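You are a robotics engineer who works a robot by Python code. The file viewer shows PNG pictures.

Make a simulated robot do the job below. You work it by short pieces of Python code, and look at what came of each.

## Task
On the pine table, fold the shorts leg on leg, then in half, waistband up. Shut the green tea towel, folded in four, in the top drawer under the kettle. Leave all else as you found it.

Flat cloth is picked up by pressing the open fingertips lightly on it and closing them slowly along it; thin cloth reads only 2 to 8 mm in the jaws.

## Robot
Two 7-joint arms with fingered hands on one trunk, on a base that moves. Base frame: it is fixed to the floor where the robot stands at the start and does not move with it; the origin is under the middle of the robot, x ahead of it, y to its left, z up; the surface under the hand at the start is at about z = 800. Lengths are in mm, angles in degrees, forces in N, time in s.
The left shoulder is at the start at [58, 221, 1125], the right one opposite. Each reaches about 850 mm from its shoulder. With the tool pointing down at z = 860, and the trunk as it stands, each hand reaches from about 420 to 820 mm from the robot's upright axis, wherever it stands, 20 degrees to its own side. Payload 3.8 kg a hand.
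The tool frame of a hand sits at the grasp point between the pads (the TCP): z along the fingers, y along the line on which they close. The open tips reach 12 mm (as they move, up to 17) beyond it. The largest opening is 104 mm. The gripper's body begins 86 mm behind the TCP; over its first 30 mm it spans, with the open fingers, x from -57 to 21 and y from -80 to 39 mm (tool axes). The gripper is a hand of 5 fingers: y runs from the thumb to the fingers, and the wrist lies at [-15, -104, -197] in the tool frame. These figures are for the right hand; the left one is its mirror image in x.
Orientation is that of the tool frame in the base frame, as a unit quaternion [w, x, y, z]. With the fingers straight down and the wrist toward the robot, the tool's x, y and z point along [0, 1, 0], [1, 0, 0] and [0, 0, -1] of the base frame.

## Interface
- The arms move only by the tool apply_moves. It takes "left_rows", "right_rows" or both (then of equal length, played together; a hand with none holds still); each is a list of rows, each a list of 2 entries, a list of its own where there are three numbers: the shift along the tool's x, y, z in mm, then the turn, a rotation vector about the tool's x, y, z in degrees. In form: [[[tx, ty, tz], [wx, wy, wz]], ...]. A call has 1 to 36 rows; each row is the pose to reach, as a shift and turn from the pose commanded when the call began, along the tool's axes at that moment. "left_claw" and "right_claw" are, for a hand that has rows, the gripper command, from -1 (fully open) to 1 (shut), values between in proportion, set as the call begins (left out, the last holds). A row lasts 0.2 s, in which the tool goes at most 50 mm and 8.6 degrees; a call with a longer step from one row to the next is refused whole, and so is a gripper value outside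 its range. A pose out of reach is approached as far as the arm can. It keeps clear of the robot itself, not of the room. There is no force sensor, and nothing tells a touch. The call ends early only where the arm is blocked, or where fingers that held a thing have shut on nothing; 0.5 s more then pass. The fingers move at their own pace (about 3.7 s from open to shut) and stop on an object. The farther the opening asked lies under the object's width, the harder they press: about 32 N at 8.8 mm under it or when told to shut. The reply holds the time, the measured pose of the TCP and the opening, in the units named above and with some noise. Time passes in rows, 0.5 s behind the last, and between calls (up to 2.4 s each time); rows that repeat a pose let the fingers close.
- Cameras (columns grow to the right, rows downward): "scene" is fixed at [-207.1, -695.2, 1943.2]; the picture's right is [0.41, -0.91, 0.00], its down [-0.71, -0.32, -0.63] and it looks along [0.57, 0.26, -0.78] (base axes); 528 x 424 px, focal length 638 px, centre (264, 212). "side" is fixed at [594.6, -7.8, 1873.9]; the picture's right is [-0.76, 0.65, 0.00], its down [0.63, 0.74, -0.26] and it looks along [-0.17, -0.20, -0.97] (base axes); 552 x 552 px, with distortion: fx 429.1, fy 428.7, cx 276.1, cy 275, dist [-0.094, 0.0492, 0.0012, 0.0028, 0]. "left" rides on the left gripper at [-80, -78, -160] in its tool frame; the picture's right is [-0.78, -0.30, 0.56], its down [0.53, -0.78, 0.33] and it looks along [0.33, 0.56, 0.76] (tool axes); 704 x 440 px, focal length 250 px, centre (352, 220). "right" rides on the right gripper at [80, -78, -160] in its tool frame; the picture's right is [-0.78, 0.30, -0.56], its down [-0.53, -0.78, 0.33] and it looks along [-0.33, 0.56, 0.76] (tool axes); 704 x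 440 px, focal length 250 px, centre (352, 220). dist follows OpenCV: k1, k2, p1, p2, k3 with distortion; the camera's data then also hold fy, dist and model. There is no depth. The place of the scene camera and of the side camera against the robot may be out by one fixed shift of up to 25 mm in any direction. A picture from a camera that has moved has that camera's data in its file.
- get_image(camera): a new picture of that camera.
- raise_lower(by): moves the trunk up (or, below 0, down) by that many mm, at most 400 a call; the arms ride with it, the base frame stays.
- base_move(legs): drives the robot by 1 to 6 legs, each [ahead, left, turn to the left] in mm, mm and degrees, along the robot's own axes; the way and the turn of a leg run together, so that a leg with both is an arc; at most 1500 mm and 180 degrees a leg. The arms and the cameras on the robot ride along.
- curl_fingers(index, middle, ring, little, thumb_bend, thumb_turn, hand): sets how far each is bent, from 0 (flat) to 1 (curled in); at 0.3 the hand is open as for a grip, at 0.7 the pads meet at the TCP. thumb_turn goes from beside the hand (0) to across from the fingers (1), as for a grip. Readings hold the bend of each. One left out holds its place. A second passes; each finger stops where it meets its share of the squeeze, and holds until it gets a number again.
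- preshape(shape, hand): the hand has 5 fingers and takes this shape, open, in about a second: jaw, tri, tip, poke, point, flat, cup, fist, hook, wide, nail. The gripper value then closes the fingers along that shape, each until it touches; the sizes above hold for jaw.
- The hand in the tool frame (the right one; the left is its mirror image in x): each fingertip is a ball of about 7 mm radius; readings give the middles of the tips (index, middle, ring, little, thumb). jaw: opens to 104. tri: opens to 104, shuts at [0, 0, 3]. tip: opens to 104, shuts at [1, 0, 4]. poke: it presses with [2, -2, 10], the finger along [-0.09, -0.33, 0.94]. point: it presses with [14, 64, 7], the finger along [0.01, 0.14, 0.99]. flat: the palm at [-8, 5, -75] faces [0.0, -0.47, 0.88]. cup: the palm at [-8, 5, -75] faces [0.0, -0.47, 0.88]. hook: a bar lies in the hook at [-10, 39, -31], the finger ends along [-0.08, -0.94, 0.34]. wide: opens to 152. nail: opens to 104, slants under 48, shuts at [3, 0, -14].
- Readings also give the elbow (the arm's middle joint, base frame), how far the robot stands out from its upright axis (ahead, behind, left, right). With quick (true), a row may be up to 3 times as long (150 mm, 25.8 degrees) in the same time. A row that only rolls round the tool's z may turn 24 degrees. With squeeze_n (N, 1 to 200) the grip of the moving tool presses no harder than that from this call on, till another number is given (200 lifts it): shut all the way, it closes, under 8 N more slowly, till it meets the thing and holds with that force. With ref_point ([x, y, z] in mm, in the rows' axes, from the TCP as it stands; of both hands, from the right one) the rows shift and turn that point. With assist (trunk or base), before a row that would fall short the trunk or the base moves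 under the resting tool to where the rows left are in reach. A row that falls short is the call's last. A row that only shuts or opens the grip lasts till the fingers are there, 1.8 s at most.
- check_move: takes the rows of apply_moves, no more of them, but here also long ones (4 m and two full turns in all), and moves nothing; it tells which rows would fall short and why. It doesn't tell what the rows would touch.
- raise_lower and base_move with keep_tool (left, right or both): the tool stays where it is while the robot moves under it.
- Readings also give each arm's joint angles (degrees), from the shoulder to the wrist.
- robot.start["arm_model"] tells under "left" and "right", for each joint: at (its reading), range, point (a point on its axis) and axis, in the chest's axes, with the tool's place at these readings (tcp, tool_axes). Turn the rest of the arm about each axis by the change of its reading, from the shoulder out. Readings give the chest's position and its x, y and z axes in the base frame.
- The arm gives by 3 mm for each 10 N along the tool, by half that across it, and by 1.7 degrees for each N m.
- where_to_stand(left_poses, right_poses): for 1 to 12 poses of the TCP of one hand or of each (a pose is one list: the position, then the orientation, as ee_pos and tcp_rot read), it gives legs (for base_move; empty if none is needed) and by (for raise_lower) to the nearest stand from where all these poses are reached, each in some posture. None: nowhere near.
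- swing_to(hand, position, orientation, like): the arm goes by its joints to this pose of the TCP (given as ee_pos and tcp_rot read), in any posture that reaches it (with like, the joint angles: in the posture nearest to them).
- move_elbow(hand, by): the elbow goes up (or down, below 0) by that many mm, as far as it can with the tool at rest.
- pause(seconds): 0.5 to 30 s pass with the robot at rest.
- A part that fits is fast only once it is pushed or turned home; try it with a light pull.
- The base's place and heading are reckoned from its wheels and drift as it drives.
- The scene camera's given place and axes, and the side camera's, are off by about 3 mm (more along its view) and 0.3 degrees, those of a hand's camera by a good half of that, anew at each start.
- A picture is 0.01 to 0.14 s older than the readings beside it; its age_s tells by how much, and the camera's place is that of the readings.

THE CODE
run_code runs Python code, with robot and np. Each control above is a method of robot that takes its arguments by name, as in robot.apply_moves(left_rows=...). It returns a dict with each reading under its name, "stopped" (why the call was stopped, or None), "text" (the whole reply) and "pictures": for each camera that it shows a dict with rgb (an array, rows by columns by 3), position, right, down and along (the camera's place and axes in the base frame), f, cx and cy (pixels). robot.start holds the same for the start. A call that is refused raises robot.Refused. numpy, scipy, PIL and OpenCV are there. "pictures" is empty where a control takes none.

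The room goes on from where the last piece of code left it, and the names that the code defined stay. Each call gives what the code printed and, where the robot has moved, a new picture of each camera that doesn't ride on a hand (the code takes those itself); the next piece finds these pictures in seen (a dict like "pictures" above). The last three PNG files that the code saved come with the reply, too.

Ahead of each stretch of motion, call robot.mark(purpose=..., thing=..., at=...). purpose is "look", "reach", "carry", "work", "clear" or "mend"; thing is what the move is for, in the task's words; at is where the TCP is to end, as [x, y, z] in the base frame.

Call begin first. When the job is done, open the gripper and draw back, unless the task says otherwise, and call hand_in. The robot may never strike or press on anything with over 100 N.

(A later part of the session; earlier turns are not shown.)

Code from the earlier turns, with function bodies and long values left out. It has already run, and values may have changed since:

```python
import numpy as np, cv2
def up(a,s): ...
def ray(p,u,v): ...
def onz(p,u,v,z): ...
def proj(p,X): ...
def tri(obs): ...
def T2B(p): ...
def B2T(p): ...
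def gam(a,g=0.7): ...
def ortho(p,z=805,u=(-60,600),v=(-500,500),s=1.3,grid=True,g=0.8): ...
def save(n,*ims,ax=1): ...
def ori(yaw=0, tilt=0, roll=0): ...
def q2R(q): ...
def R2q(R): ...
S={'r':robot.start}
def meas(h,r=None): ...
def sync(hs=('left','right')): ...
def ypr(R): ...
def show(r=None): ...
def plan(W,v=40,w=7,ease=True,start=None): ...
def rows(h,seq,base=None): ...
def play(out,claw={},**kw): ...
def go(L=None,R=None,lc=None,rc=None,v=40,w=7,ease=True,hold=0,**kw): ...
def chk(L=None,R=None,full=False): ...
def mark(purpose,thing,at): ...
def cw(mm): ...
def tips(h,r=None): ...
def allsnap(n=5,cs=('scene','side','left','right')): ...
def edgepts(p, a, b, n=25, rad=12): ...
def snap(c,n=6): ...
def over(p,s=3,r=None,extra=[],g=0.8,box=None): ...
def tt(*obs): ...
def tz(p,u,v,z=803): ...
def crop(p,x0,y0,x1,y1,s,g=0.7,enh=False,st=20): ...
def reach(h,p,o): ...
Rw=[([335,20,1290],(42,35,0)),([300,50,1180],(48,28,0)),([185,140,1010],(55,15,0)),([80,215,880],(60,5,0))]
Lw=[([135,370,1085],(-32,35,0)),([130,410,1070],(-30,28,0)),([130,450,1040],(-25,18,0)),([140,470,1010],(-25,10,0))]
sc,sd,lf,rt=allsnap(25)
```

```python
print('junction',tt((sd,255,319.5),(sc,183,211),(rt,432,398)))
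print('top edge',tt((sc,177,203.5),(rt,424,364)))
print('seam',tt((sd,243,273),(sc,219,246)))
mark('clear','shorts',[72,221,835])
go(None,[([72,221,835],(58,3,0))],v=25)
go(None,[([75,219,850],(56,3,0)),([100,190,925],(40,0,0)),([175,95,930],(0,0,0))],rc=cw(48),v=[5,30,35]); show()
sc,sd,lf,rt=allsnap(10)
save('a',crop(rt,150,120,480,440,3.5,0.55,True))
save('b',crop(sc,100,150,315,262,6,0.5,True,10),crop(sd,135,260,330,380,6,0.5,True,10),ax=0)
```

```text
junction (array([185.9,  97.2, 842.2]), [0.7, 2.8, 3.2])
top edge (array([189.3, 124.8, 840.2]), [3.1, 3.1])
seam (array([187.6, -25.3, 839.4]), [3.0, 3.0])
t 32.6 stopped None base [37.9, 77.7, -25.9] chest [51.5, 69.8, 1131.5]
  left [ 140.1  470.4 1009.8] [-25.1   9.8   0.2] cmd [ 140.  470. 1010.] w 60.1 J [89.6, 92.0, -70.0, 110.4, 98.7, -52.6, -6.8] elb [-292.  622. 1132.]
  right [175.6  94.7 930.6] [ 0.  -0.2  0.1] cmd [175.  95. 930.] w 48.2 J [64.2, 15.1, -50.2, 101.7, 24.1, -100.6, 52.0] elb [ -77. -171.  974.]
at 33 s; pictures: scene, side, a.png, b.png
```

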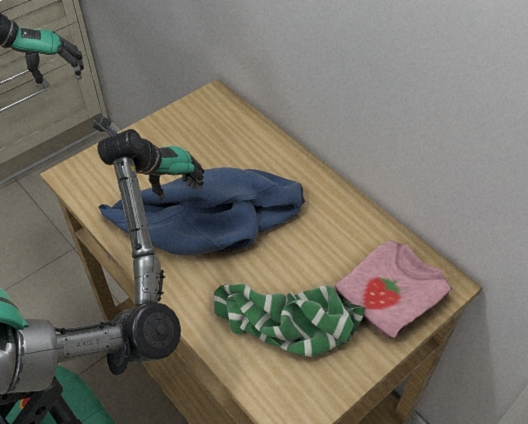

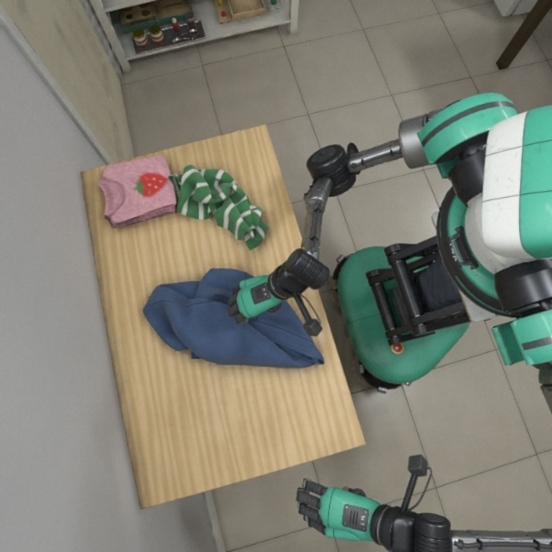

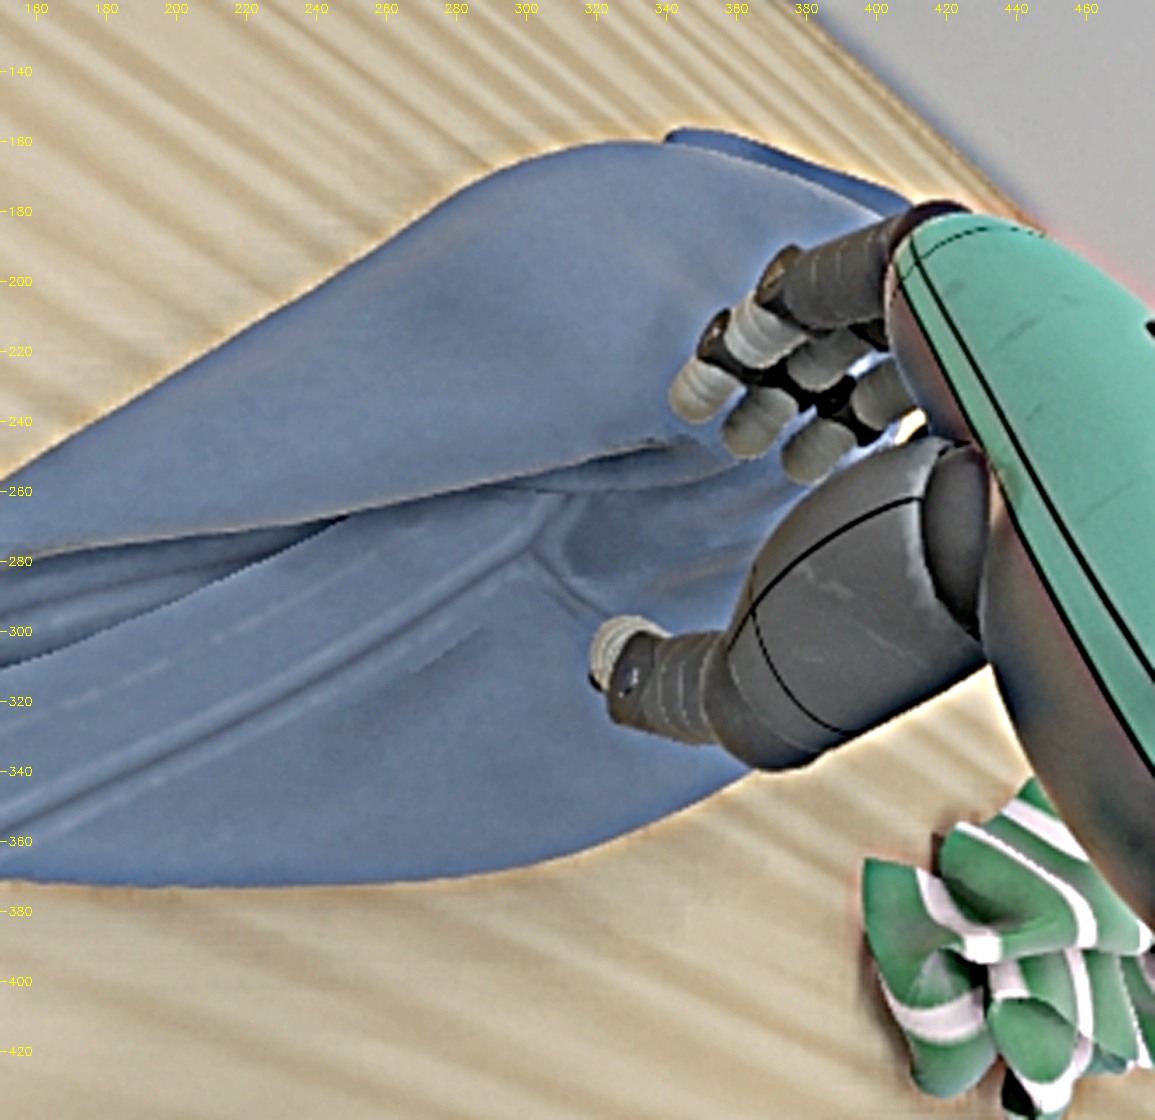

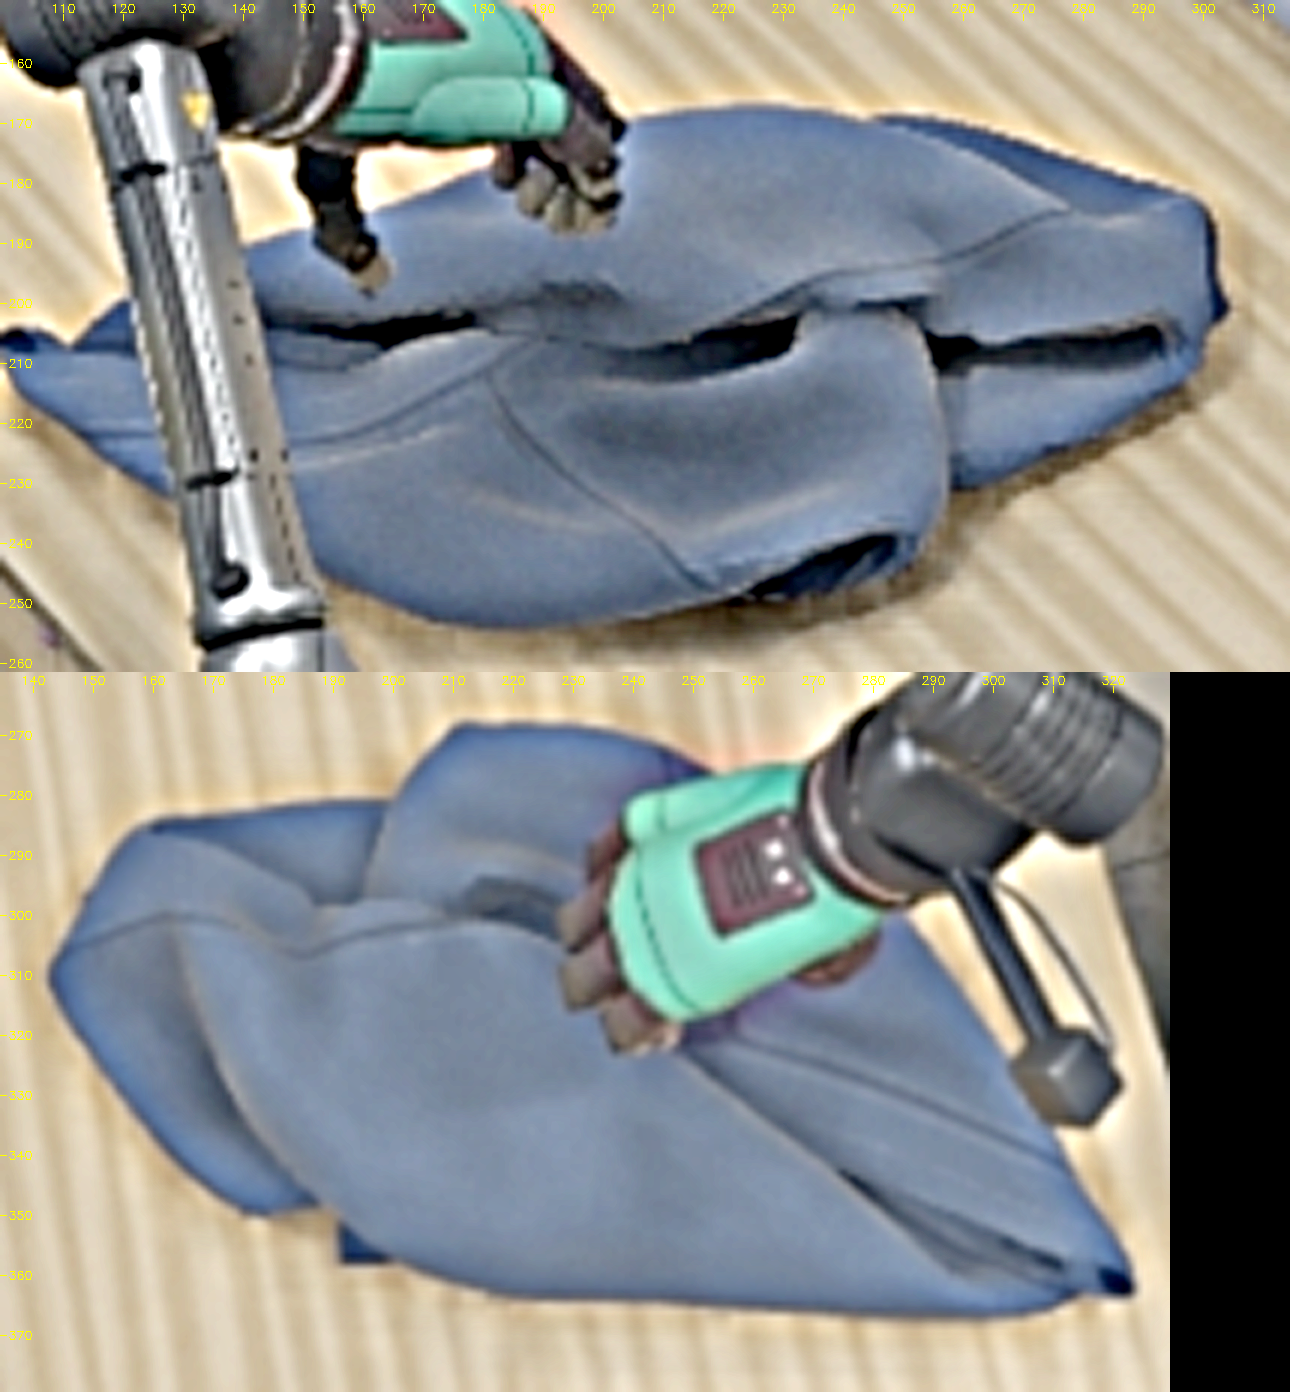

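```python
J,e=tt((sc,181,211),(rt,302,276)); print(J,e)
print('band end',tt((sc,189,206),(rt,311,261)))
for q in [(260,300),(325,297),(340,260),(290,259),(250,266)]: print(q,tz(rt,*q,J[2]))
print(S['r']['right_fingertips'])
def pre(h,p,o,w=None):
    T=np.array(S['r'][h+'_fingertips']); return [np.array(p)+ori(*o)@t for t in T]
ex=pre('right',[J[0]-2,J[1]+2,J[2]],(-15,0,0))
save('a',over(rt,4,extra=ex,g=0.55,box=(200,200,420,360)))
print(reach('right',[J[0],J[1],826],(-15,0,0)))
```

```text
[181.1  98.  848.3] [1.4, 1.4]
band end (array([200.9,  96.1, 850. ]), [2.7, 2.7])
(260, 300) [141.9 125.  848.3]
(325, 297) [171.8  65.8 848.3]
(340, 260) [217.4  64.5 848.3]
(290, 259) [189.2 117.3 848.3]
(250, 266) [164.6 147.9 848.3]
[[6.0, 30.5, 4.5], [-11.1, 30.6, 4.2], [-26.5, 30.7, -0.1], [-42.5, 33.6, -11.6], [0.5, -32.0, 3.2]]
every row is in reach
at 33 s; pictures: scene, side, a.png
```

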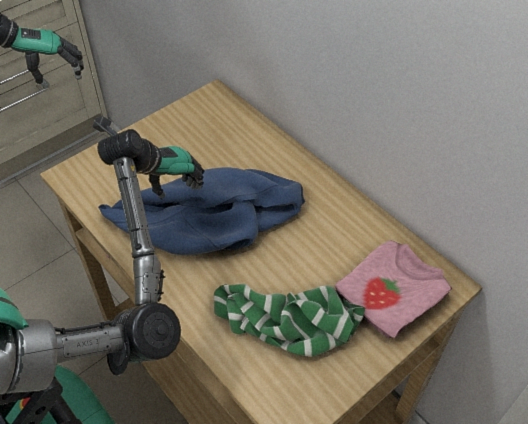

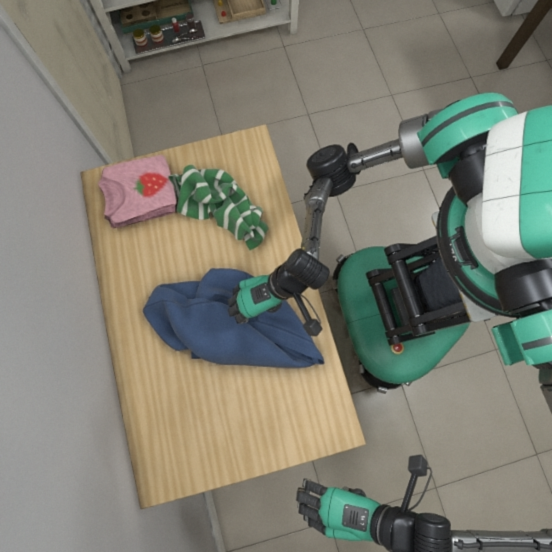

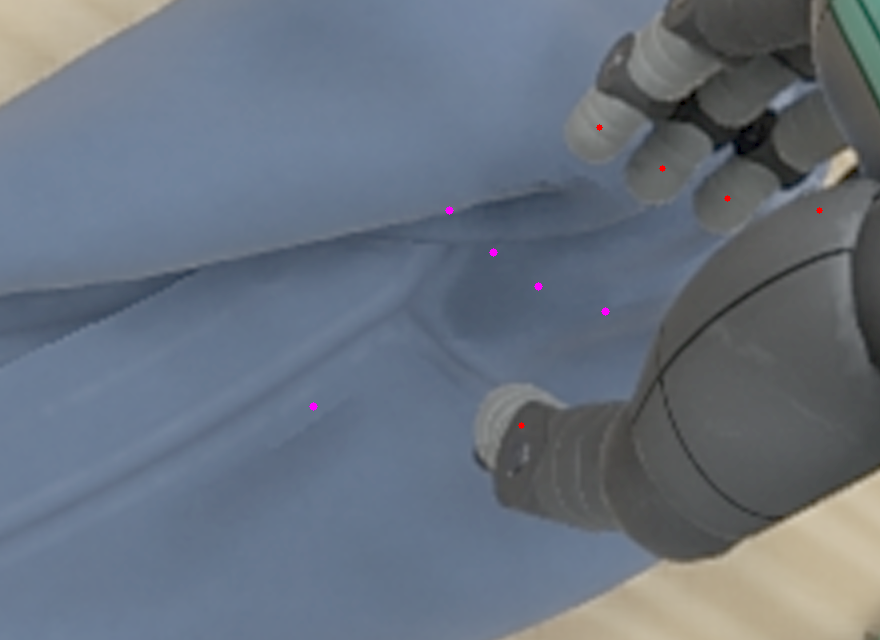

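```python
Rw=[([177,93,880],(-28,4,0)),([177,93,838],(-33,5,0))]
chk(None,Rw)
mark('reach','shorts',[177,93,838])
go(None,Rw,rc=cw(34),v=[25,18]); show()
rt=snap('right',6); sc=snap('scene',6)
save('a',crop(rt,220,160,460,380,4,0.55,True),crop(sc,130,150,250,262,6,0.5,True,10))
```

```text
right 6 every row is in reach
right fingertips at the last pose, as now bent (base frame): [[553.0, -192.0, 837.0], [539.0, -201.0, 837.0], [525.0, -209.0, 841.0], [512.0, -218.0, 853.0], [514.0, -142.0, 833.0]]
t 34.6 stopped None base [37.9, 77.7, -25.9] chest [51.4, 69.8, 1131.4]
  left [ 140.1  470.3 1009.9] [-25.1   9.8   0.2] cmd [ 140.  470. 1010.] w 60.1 J [89.6, 92.0, -70.0, 110.4, 98.7, -52.6, -6.8] elb [-292.  622. 1132.]
  right [177.5  93.4 837.8] [-32.7   5.   -0.1] cmd [177.  93. 838.] w 32.6 J [62.8, 9.7, -64.9, 90.5, 8.9, -107.3, 86.7] elb [ -82. -140.  960.]
at 35 s; pictures: scene, side, a.png
```

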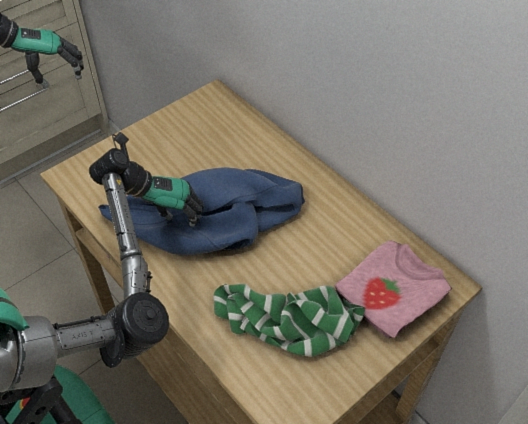

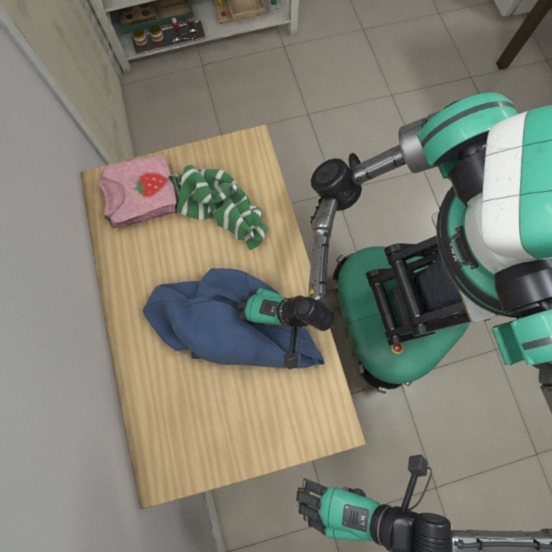

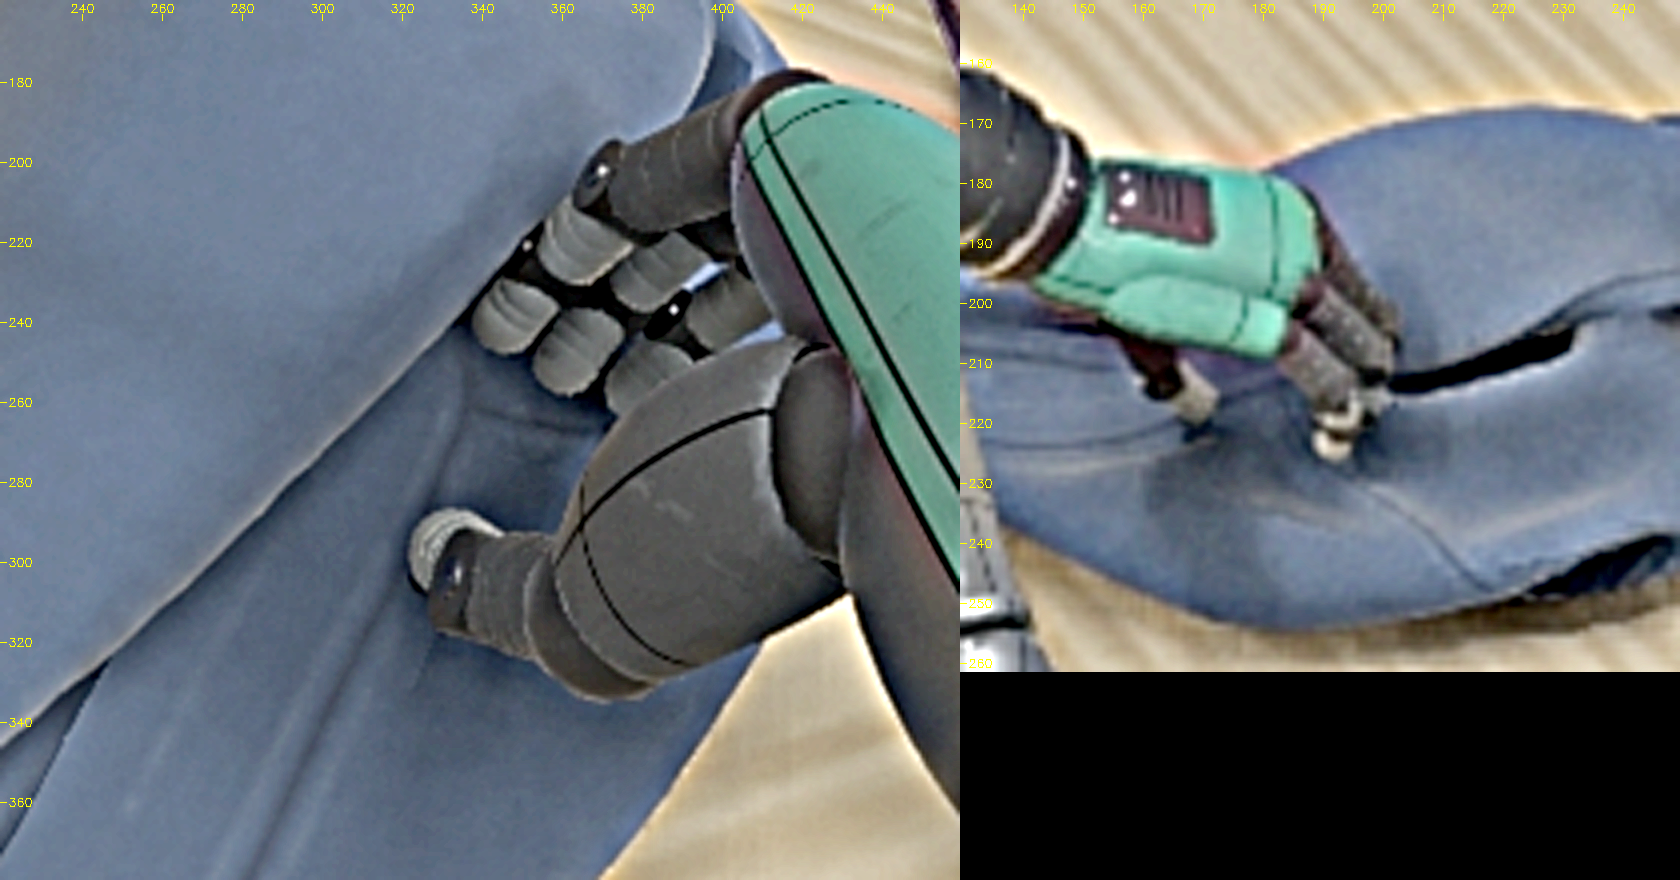

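```python
mark('work','shorts',[170,70,900])
go(None,[([177,93,825],)],v=15)
go(None,[(None,)],rc=1,ease=False); show(); print(S['r']['right_fingertips'])
r1=snap('right',3)
go(None,[([174,86,860],),([170,70,905],(-22,8,0))],v=22); show()
rt=snap('right',6); sc=snap('scene',6)
save('a',crop(r1,220,160,460,380,2.5,0.55,True),crop(rt,220,160,460,380,2.5,0.55,True),crop(sc,130,150,250,262,5,0.5,True,10))
```

```text
t 38.0 stopped None base [37.9, 77.7, -25.9] chest [51.4, 69.7, 1131.4]
  left [ 140.1  470.3 1009.9] [-25.1   9.8   0.2] cmd [ 140.  470. 1010.] w 60.1 J [89.6, 92.0, -70.0, 110.4, 98.7, -52.6, -6.8] elb [-292.  622. 1132.]
  right [177.4  92.9 825. ] [-33.2   4.9  -0.2] cmd [177.  93. 825.] w 0.0 J [61.7, 9.6, -65.5, 89.6, 8.0, -106.2, 87.6] elb [ -84. -139.  955.]
[[6.8, 5.0, 5.0], [-10.6, -2.4, 3.0], [-26.9, -0.2, 0.7], [-43.6, 1.7, -11.7], [0.1, -9.7, 3.4]]
t 39.3 stopped None base [37.9, 77.7, -25.9] chest [51.4, 69.7, 1131.5]
  left [ 140.1  470.3 1009.9] [-25.1   9.8   0.2] cmd [ 140.  470. 1010.] w 60.1 J [89.6, 92.0, -70.0, 110.4, 98.7, -52.6, -6.8] elb [-292.  622. 1132.]
  right [170.1  69.9 905.1] [-22.1   7.8   0. ] cmd [170.  70. 905.] w 0.0 J [66.1, 18.0, -61.7, 104.4, 13.7, -107.9, 77.0] elb [ -77. -182.  979.]
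at 40 s; pictures: scene, side, a.png
```

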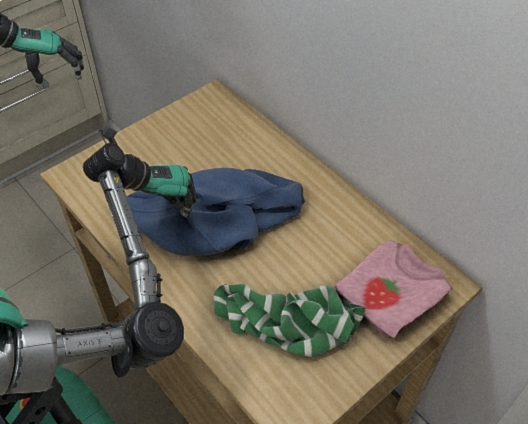

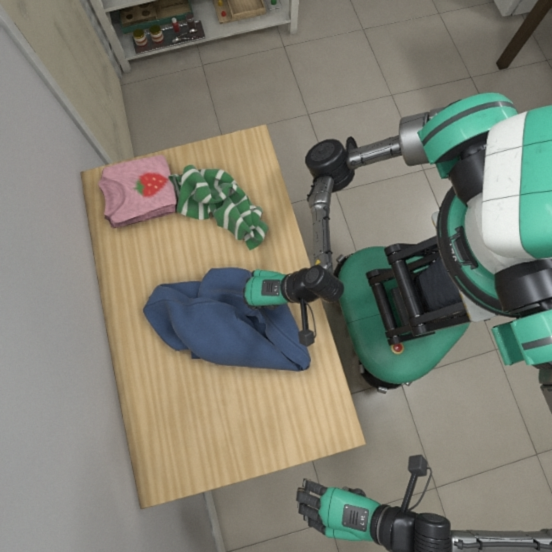

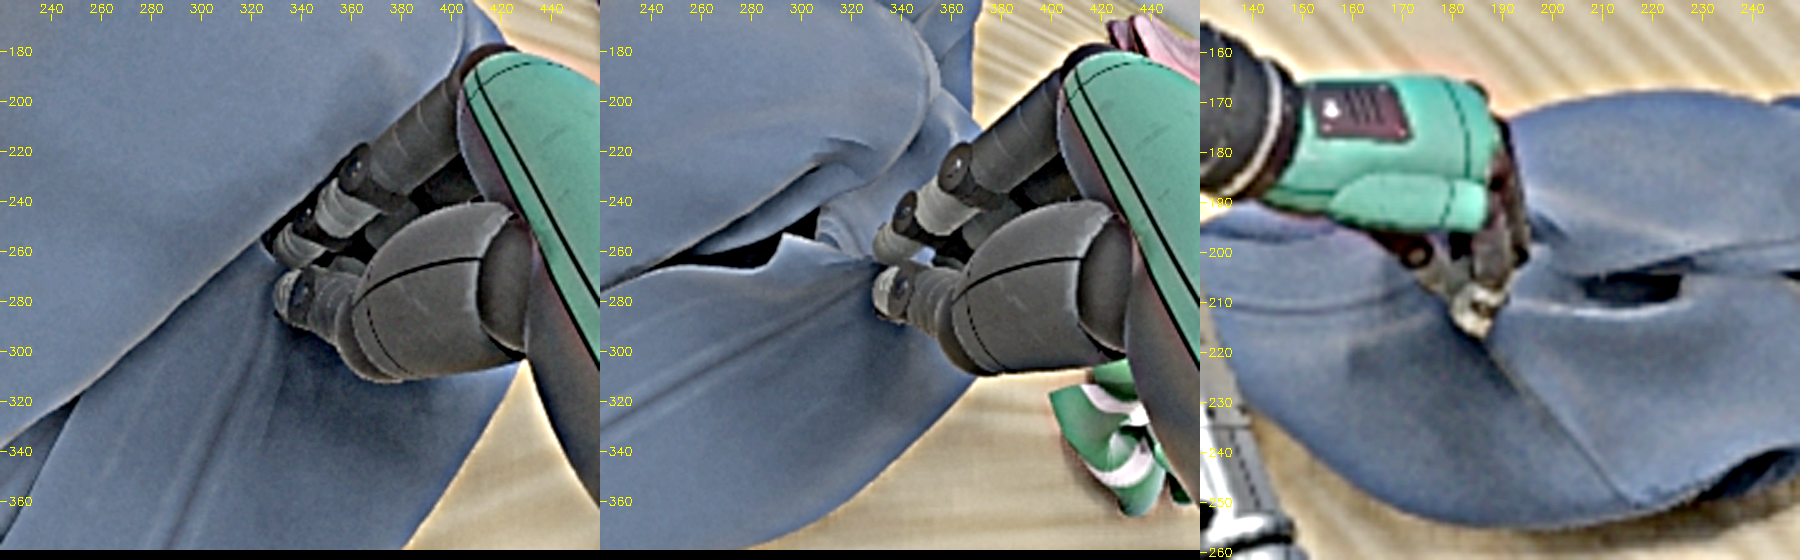

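```python
Rw=[([200,60,1120],(-5,20,0)),([230,40,1390],(10,35,0))]
Lw=[([150,400,1030],(-12,5,-35)),([200,300,1050],(0,0,-75))]
chk(Lw,Rw)
mark('work','shorts',[230,40,1390])
go(Lw,Rw,lc=cw(70),v=30); show()
allsnap(2); sc,sd,lf,rt=allsnap(5)
save('a',crop(rt,100,180,500,440,2,0.55),crop(lf,150,0,650,440,2,0.55))
save('b',crop(sc,100,0,340,300,3.3,0.55),crop(sd,100,180,360,460,3.3,0.55))
```

```text
left 13 every row is in reach
left fingertips at the last pose, as now bent (base frame): [[670.0, -10.0, 1055.0], [672.0, -6.0, 1039.0], [676.0, 1.0, 1024.0], [684.0, 14.0, 1013.0], [603.0, 23.0, 1050.0]]
right 12 every row is in reach
right fingertips at the last pose, as now bent (base frame): [[567.0, -234.0, 1390.0], [555.0, -249.0, 1387.0], [551.0, -265.0, 1390.0], [542.0, -279.0, 1401.0], [554.0, -237.0, 1383.0]]
t 43.6 stopped None base [38.0, 77.7, -25.9] chest [52.2, 69.8, 1130.4]
  left [ 200.3  300.5 1050. ] [ -0.3   0.2 -74.8] cmd [ 200.  300. 1050.] w 70.1 J [81.6, 75.8, -75.2, 99.9, 153.8, -29.4, 8.6] elb [-214.  604. 1101.]
  right [ 231.4   40.8 1390.4] [ 9.9 34.7  0. ] cmd [ 230.   40. 1390.] w 0.0 J [113.8, 13.1, -37.4, 75.6, 37.6, -90.5, 28.4] elb [ -49. -166. 1218.]
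at 44 s; pictures: scene, side, a.png, b.png
```

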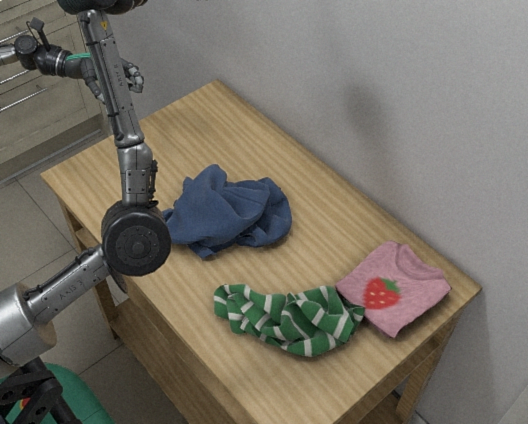

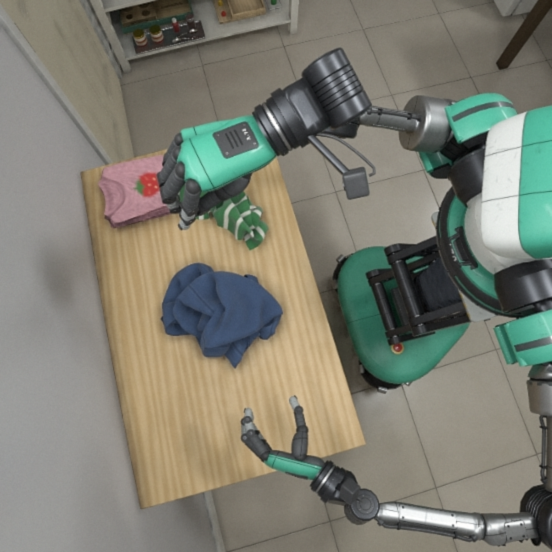

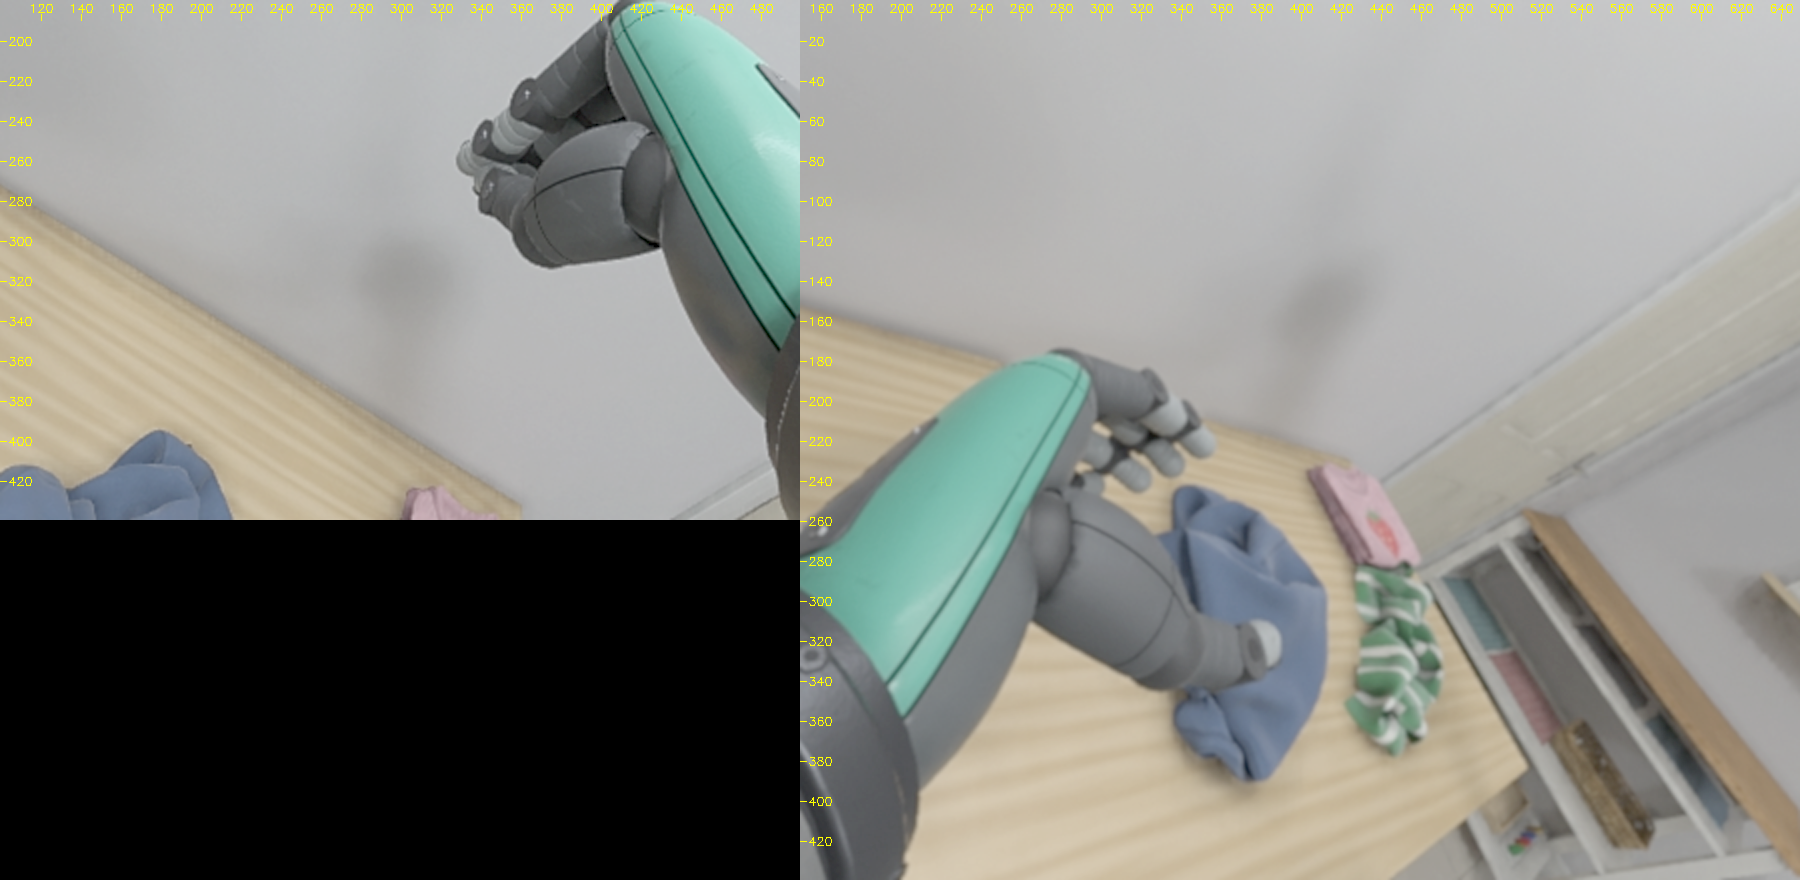

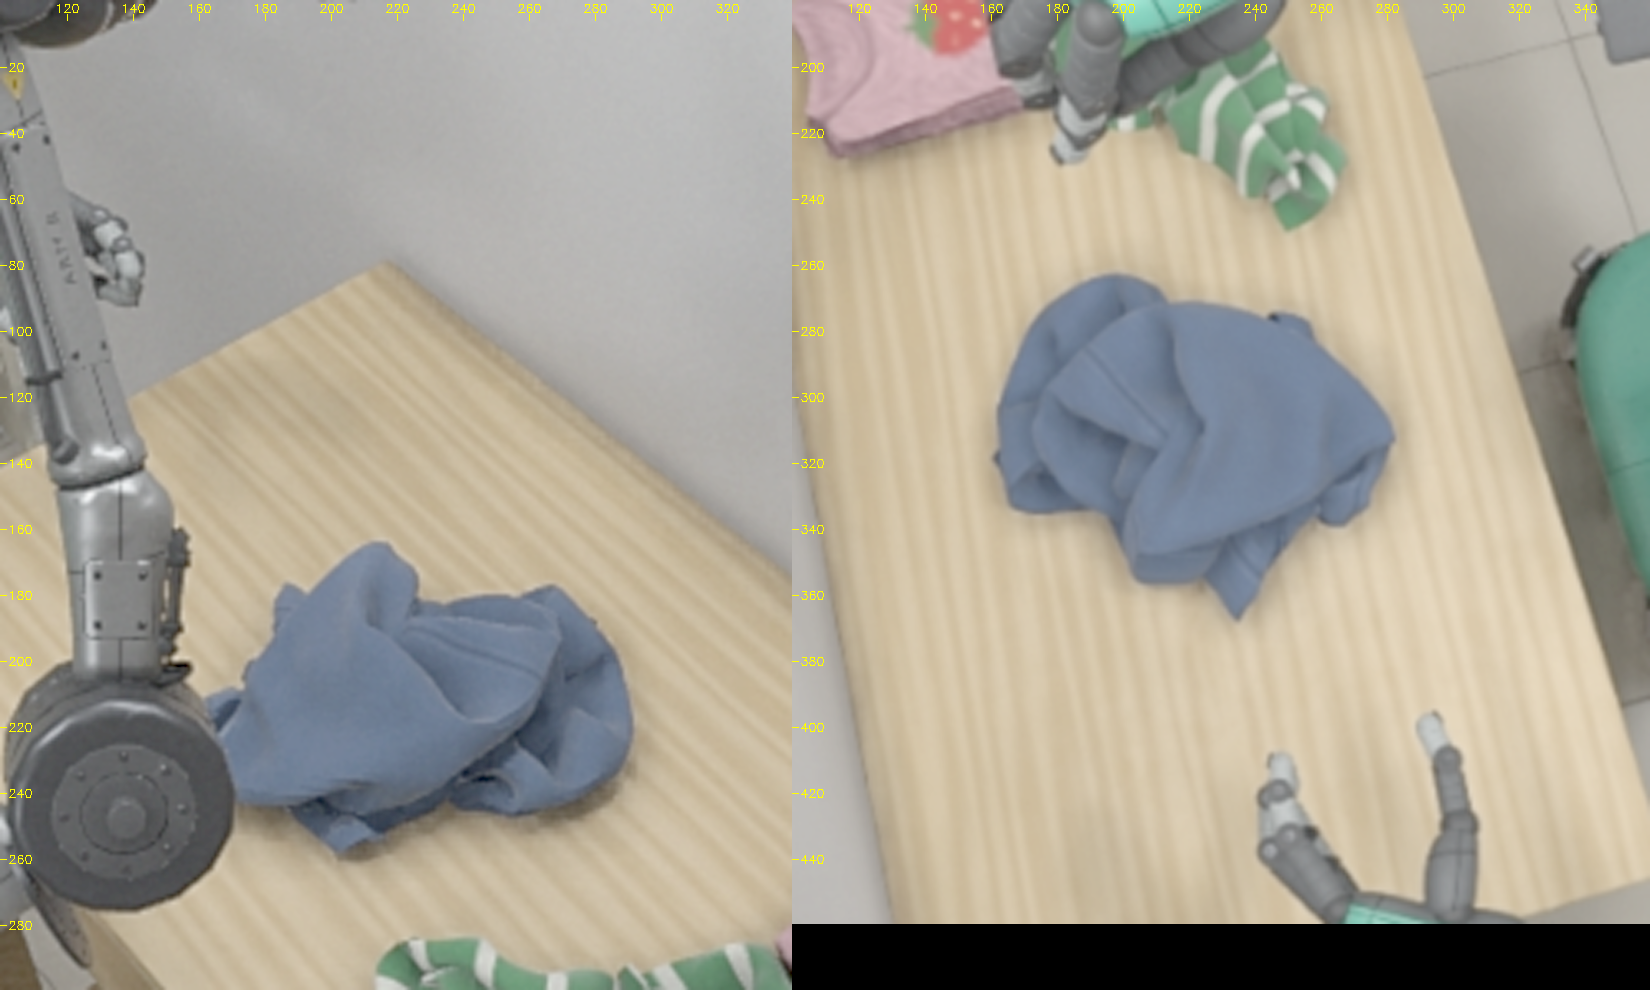

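```python
sc,sd,lf,rt=allsnap(25)
save('a',crop(sc,150,155,300,265,9,0.5,True,10))
save('b',crop(sd,150,250,295,378,9,0.5,True,10))
save('c',crop(lf,320,230,430,400,6,0.55,True))
```

```text
at 44 s; pictures: a.png, b.png, c.png
```

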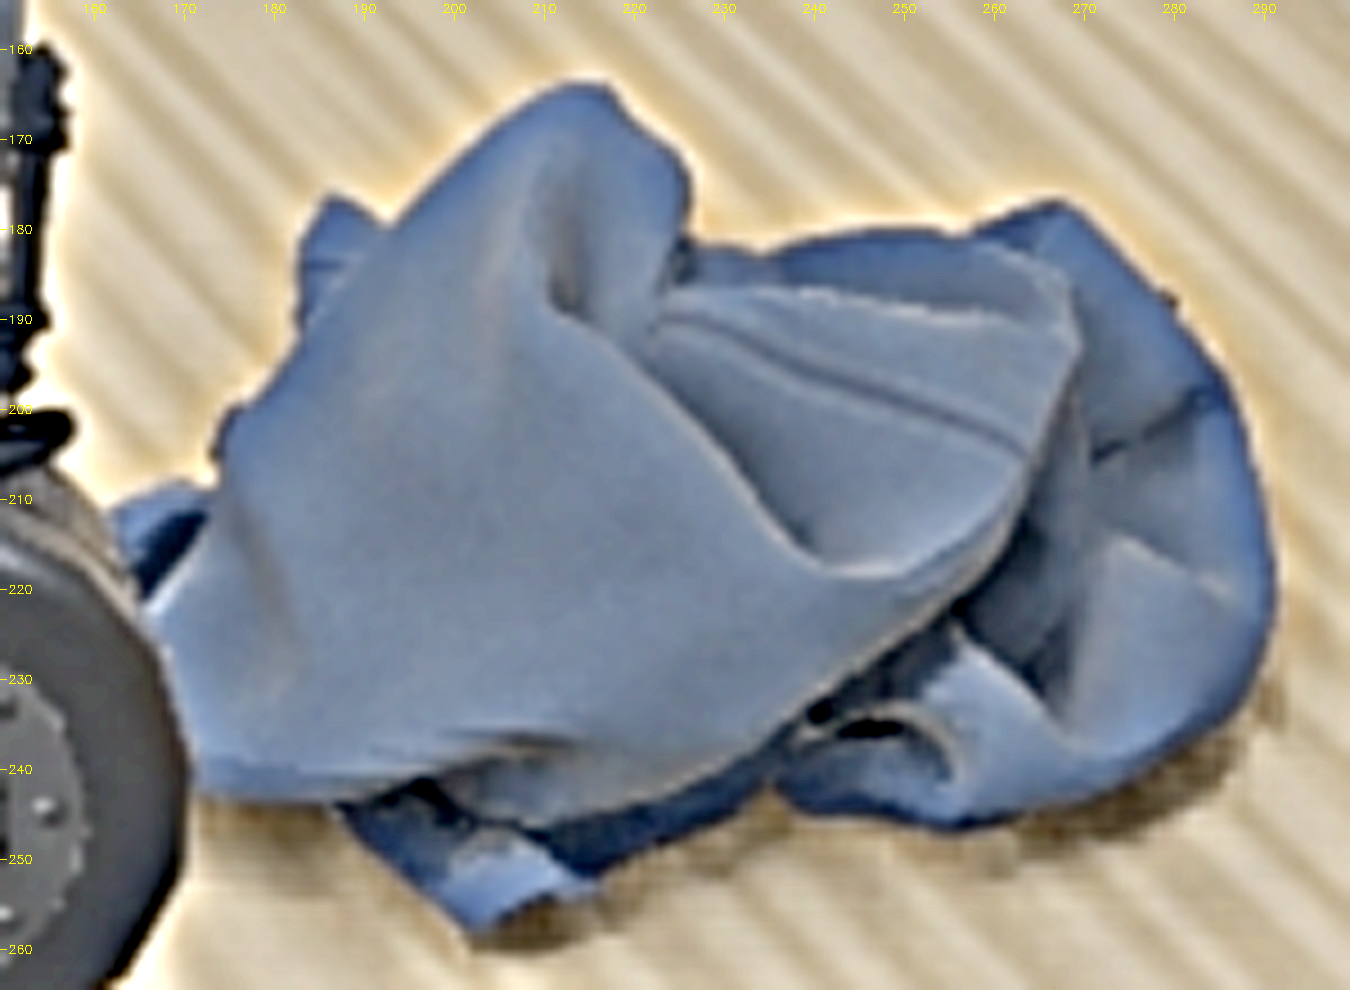

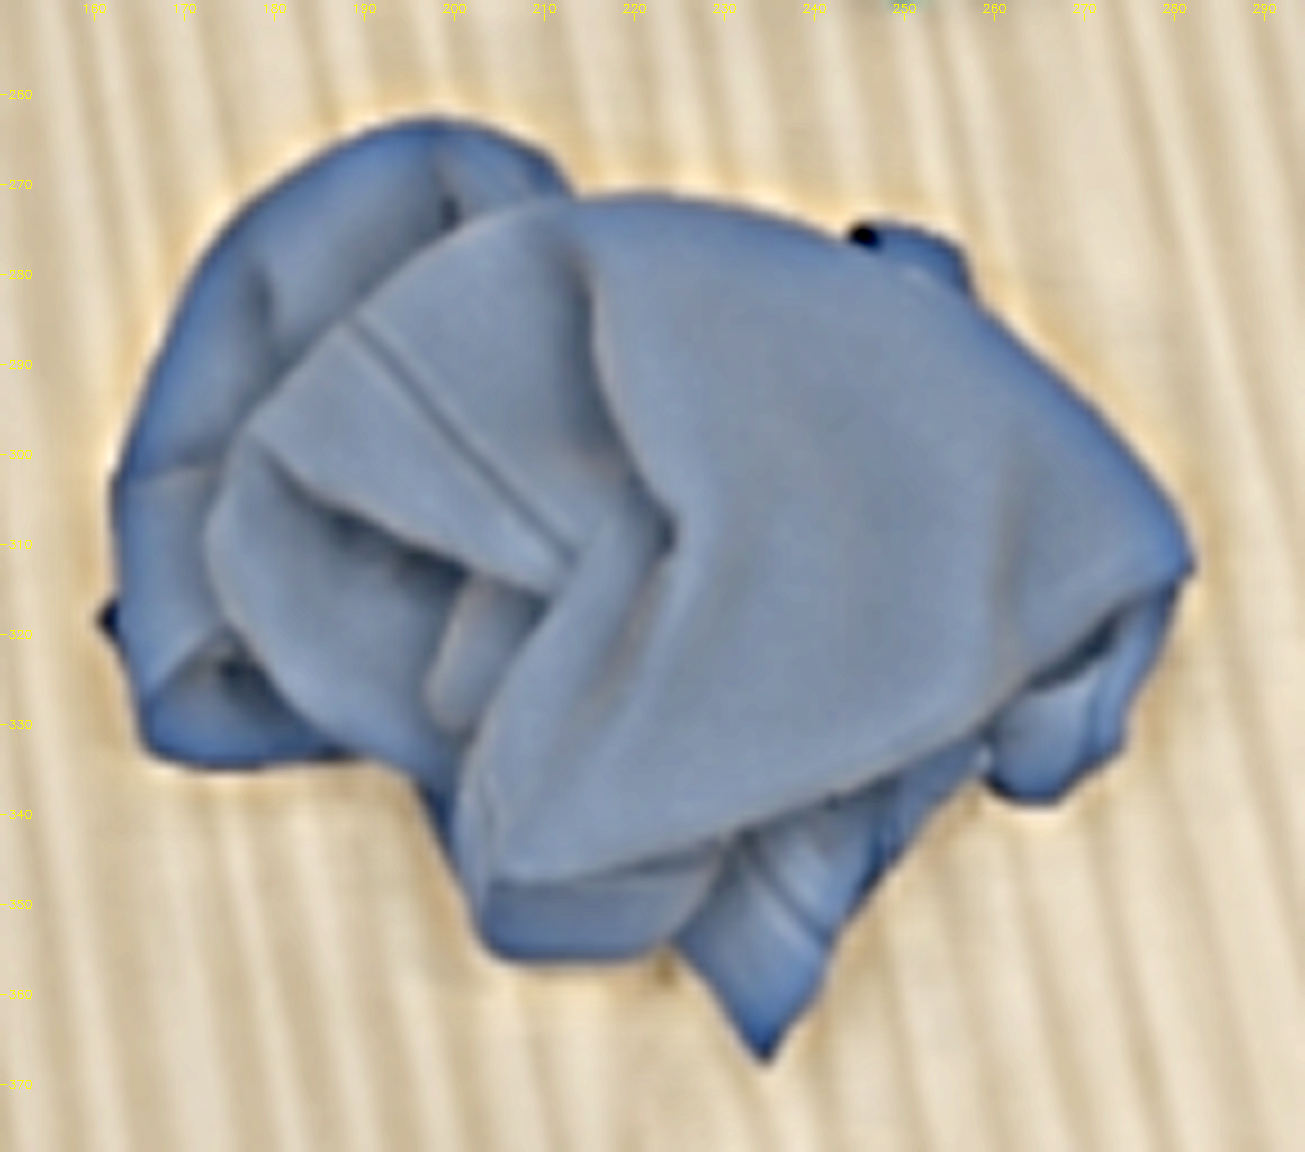

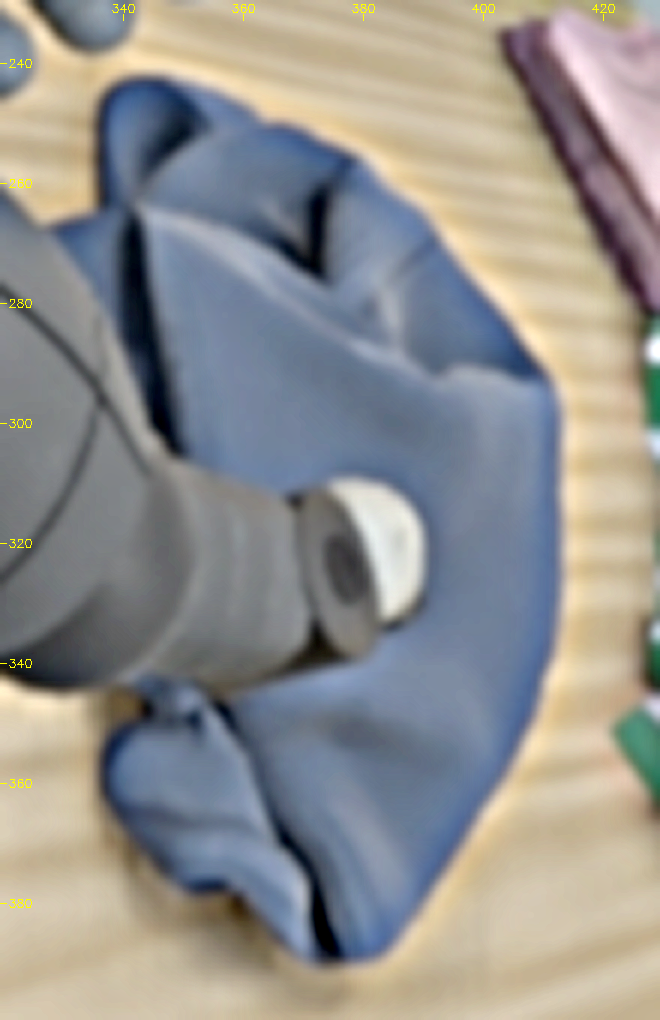

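```python
print(tt((sd,234.5,367.5),(sc,186,176.5)), tt((sd,188.5,285),(sc,263,205)),tt((sd,178,298),(sc,269,192)),tt((sd,245,276),(sc,215,252)))
Rw=[([220,-30,1180],(20,15,0)),([240,-70,980],(30,0,0))]
Lw=[([220,295,1010],(-5,0,-40)),([240,280,940],(-15,0,0))]
chk(Lw,Rw)
mark('mend','shorts',[240,280,940])
go(Lw,Rw,rc=cw(70),v=42); show()
sc,sd,lf,rt=allsnap(15)
save('a',crop(rt,60,30,420,350,4,0.55,True))
save('b',crop(lf,330,0,640,330,4,0.55,True))
```

```text
(array([264.4, 194.1, 822.7]), [0.0, 0.0]) (array([319.2, -21.7, 870.7]), [0.3, 0.3]) (array([3.535e+02, 8.000e-01, 8.670e+02]), [1.9, 1.9]) (array([182.1, -20.8, 819. ]), [0.2, 0.2])
left 12 every row is in reach
left fingertips at the last pose, as now bent (base frame): [[695.0, -56.0, 936.0], [706.0, -43.0, 936.0], [717.0, -31.0, 940.0], [728.0, -20.0, 953.0], [634.0, 3.0, 937.0]]
right 11 every row is in reach
right fingertips at the last pose, as now bent (base frame): [[524.0, -334.0, 977.0], [520.0, -354.0, 979.0], [527.0, -369.0, 980.0], [530.0, -385.0, 992.0], [520.0, -344.0, 981.0]]
t 47.6 stopped None base [37.9, 77.7, -25.9] chest [51.3, 69.8, 1131.9]
  left [240.4 280.7 940.3] [-14.9   0.3   0. ] cmd [240. 280. 940.] w 70.1 J [106.4, 51.3, -97.0, 96.4, 72.3, -56.7, 37.7] elb [-108.  536. 1147.]
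  right [240.1 -70.  979.9] [30.  -0.  -0.2] cmd [240. -70. 980.] w 73.2 J [68.2, 34.3, -34.7, 89.5, 57.6, -85.1, 2.0] elb [ -98. -267. 1016.]
at 48 s; pictures: scene, side, a.png, b.png
```

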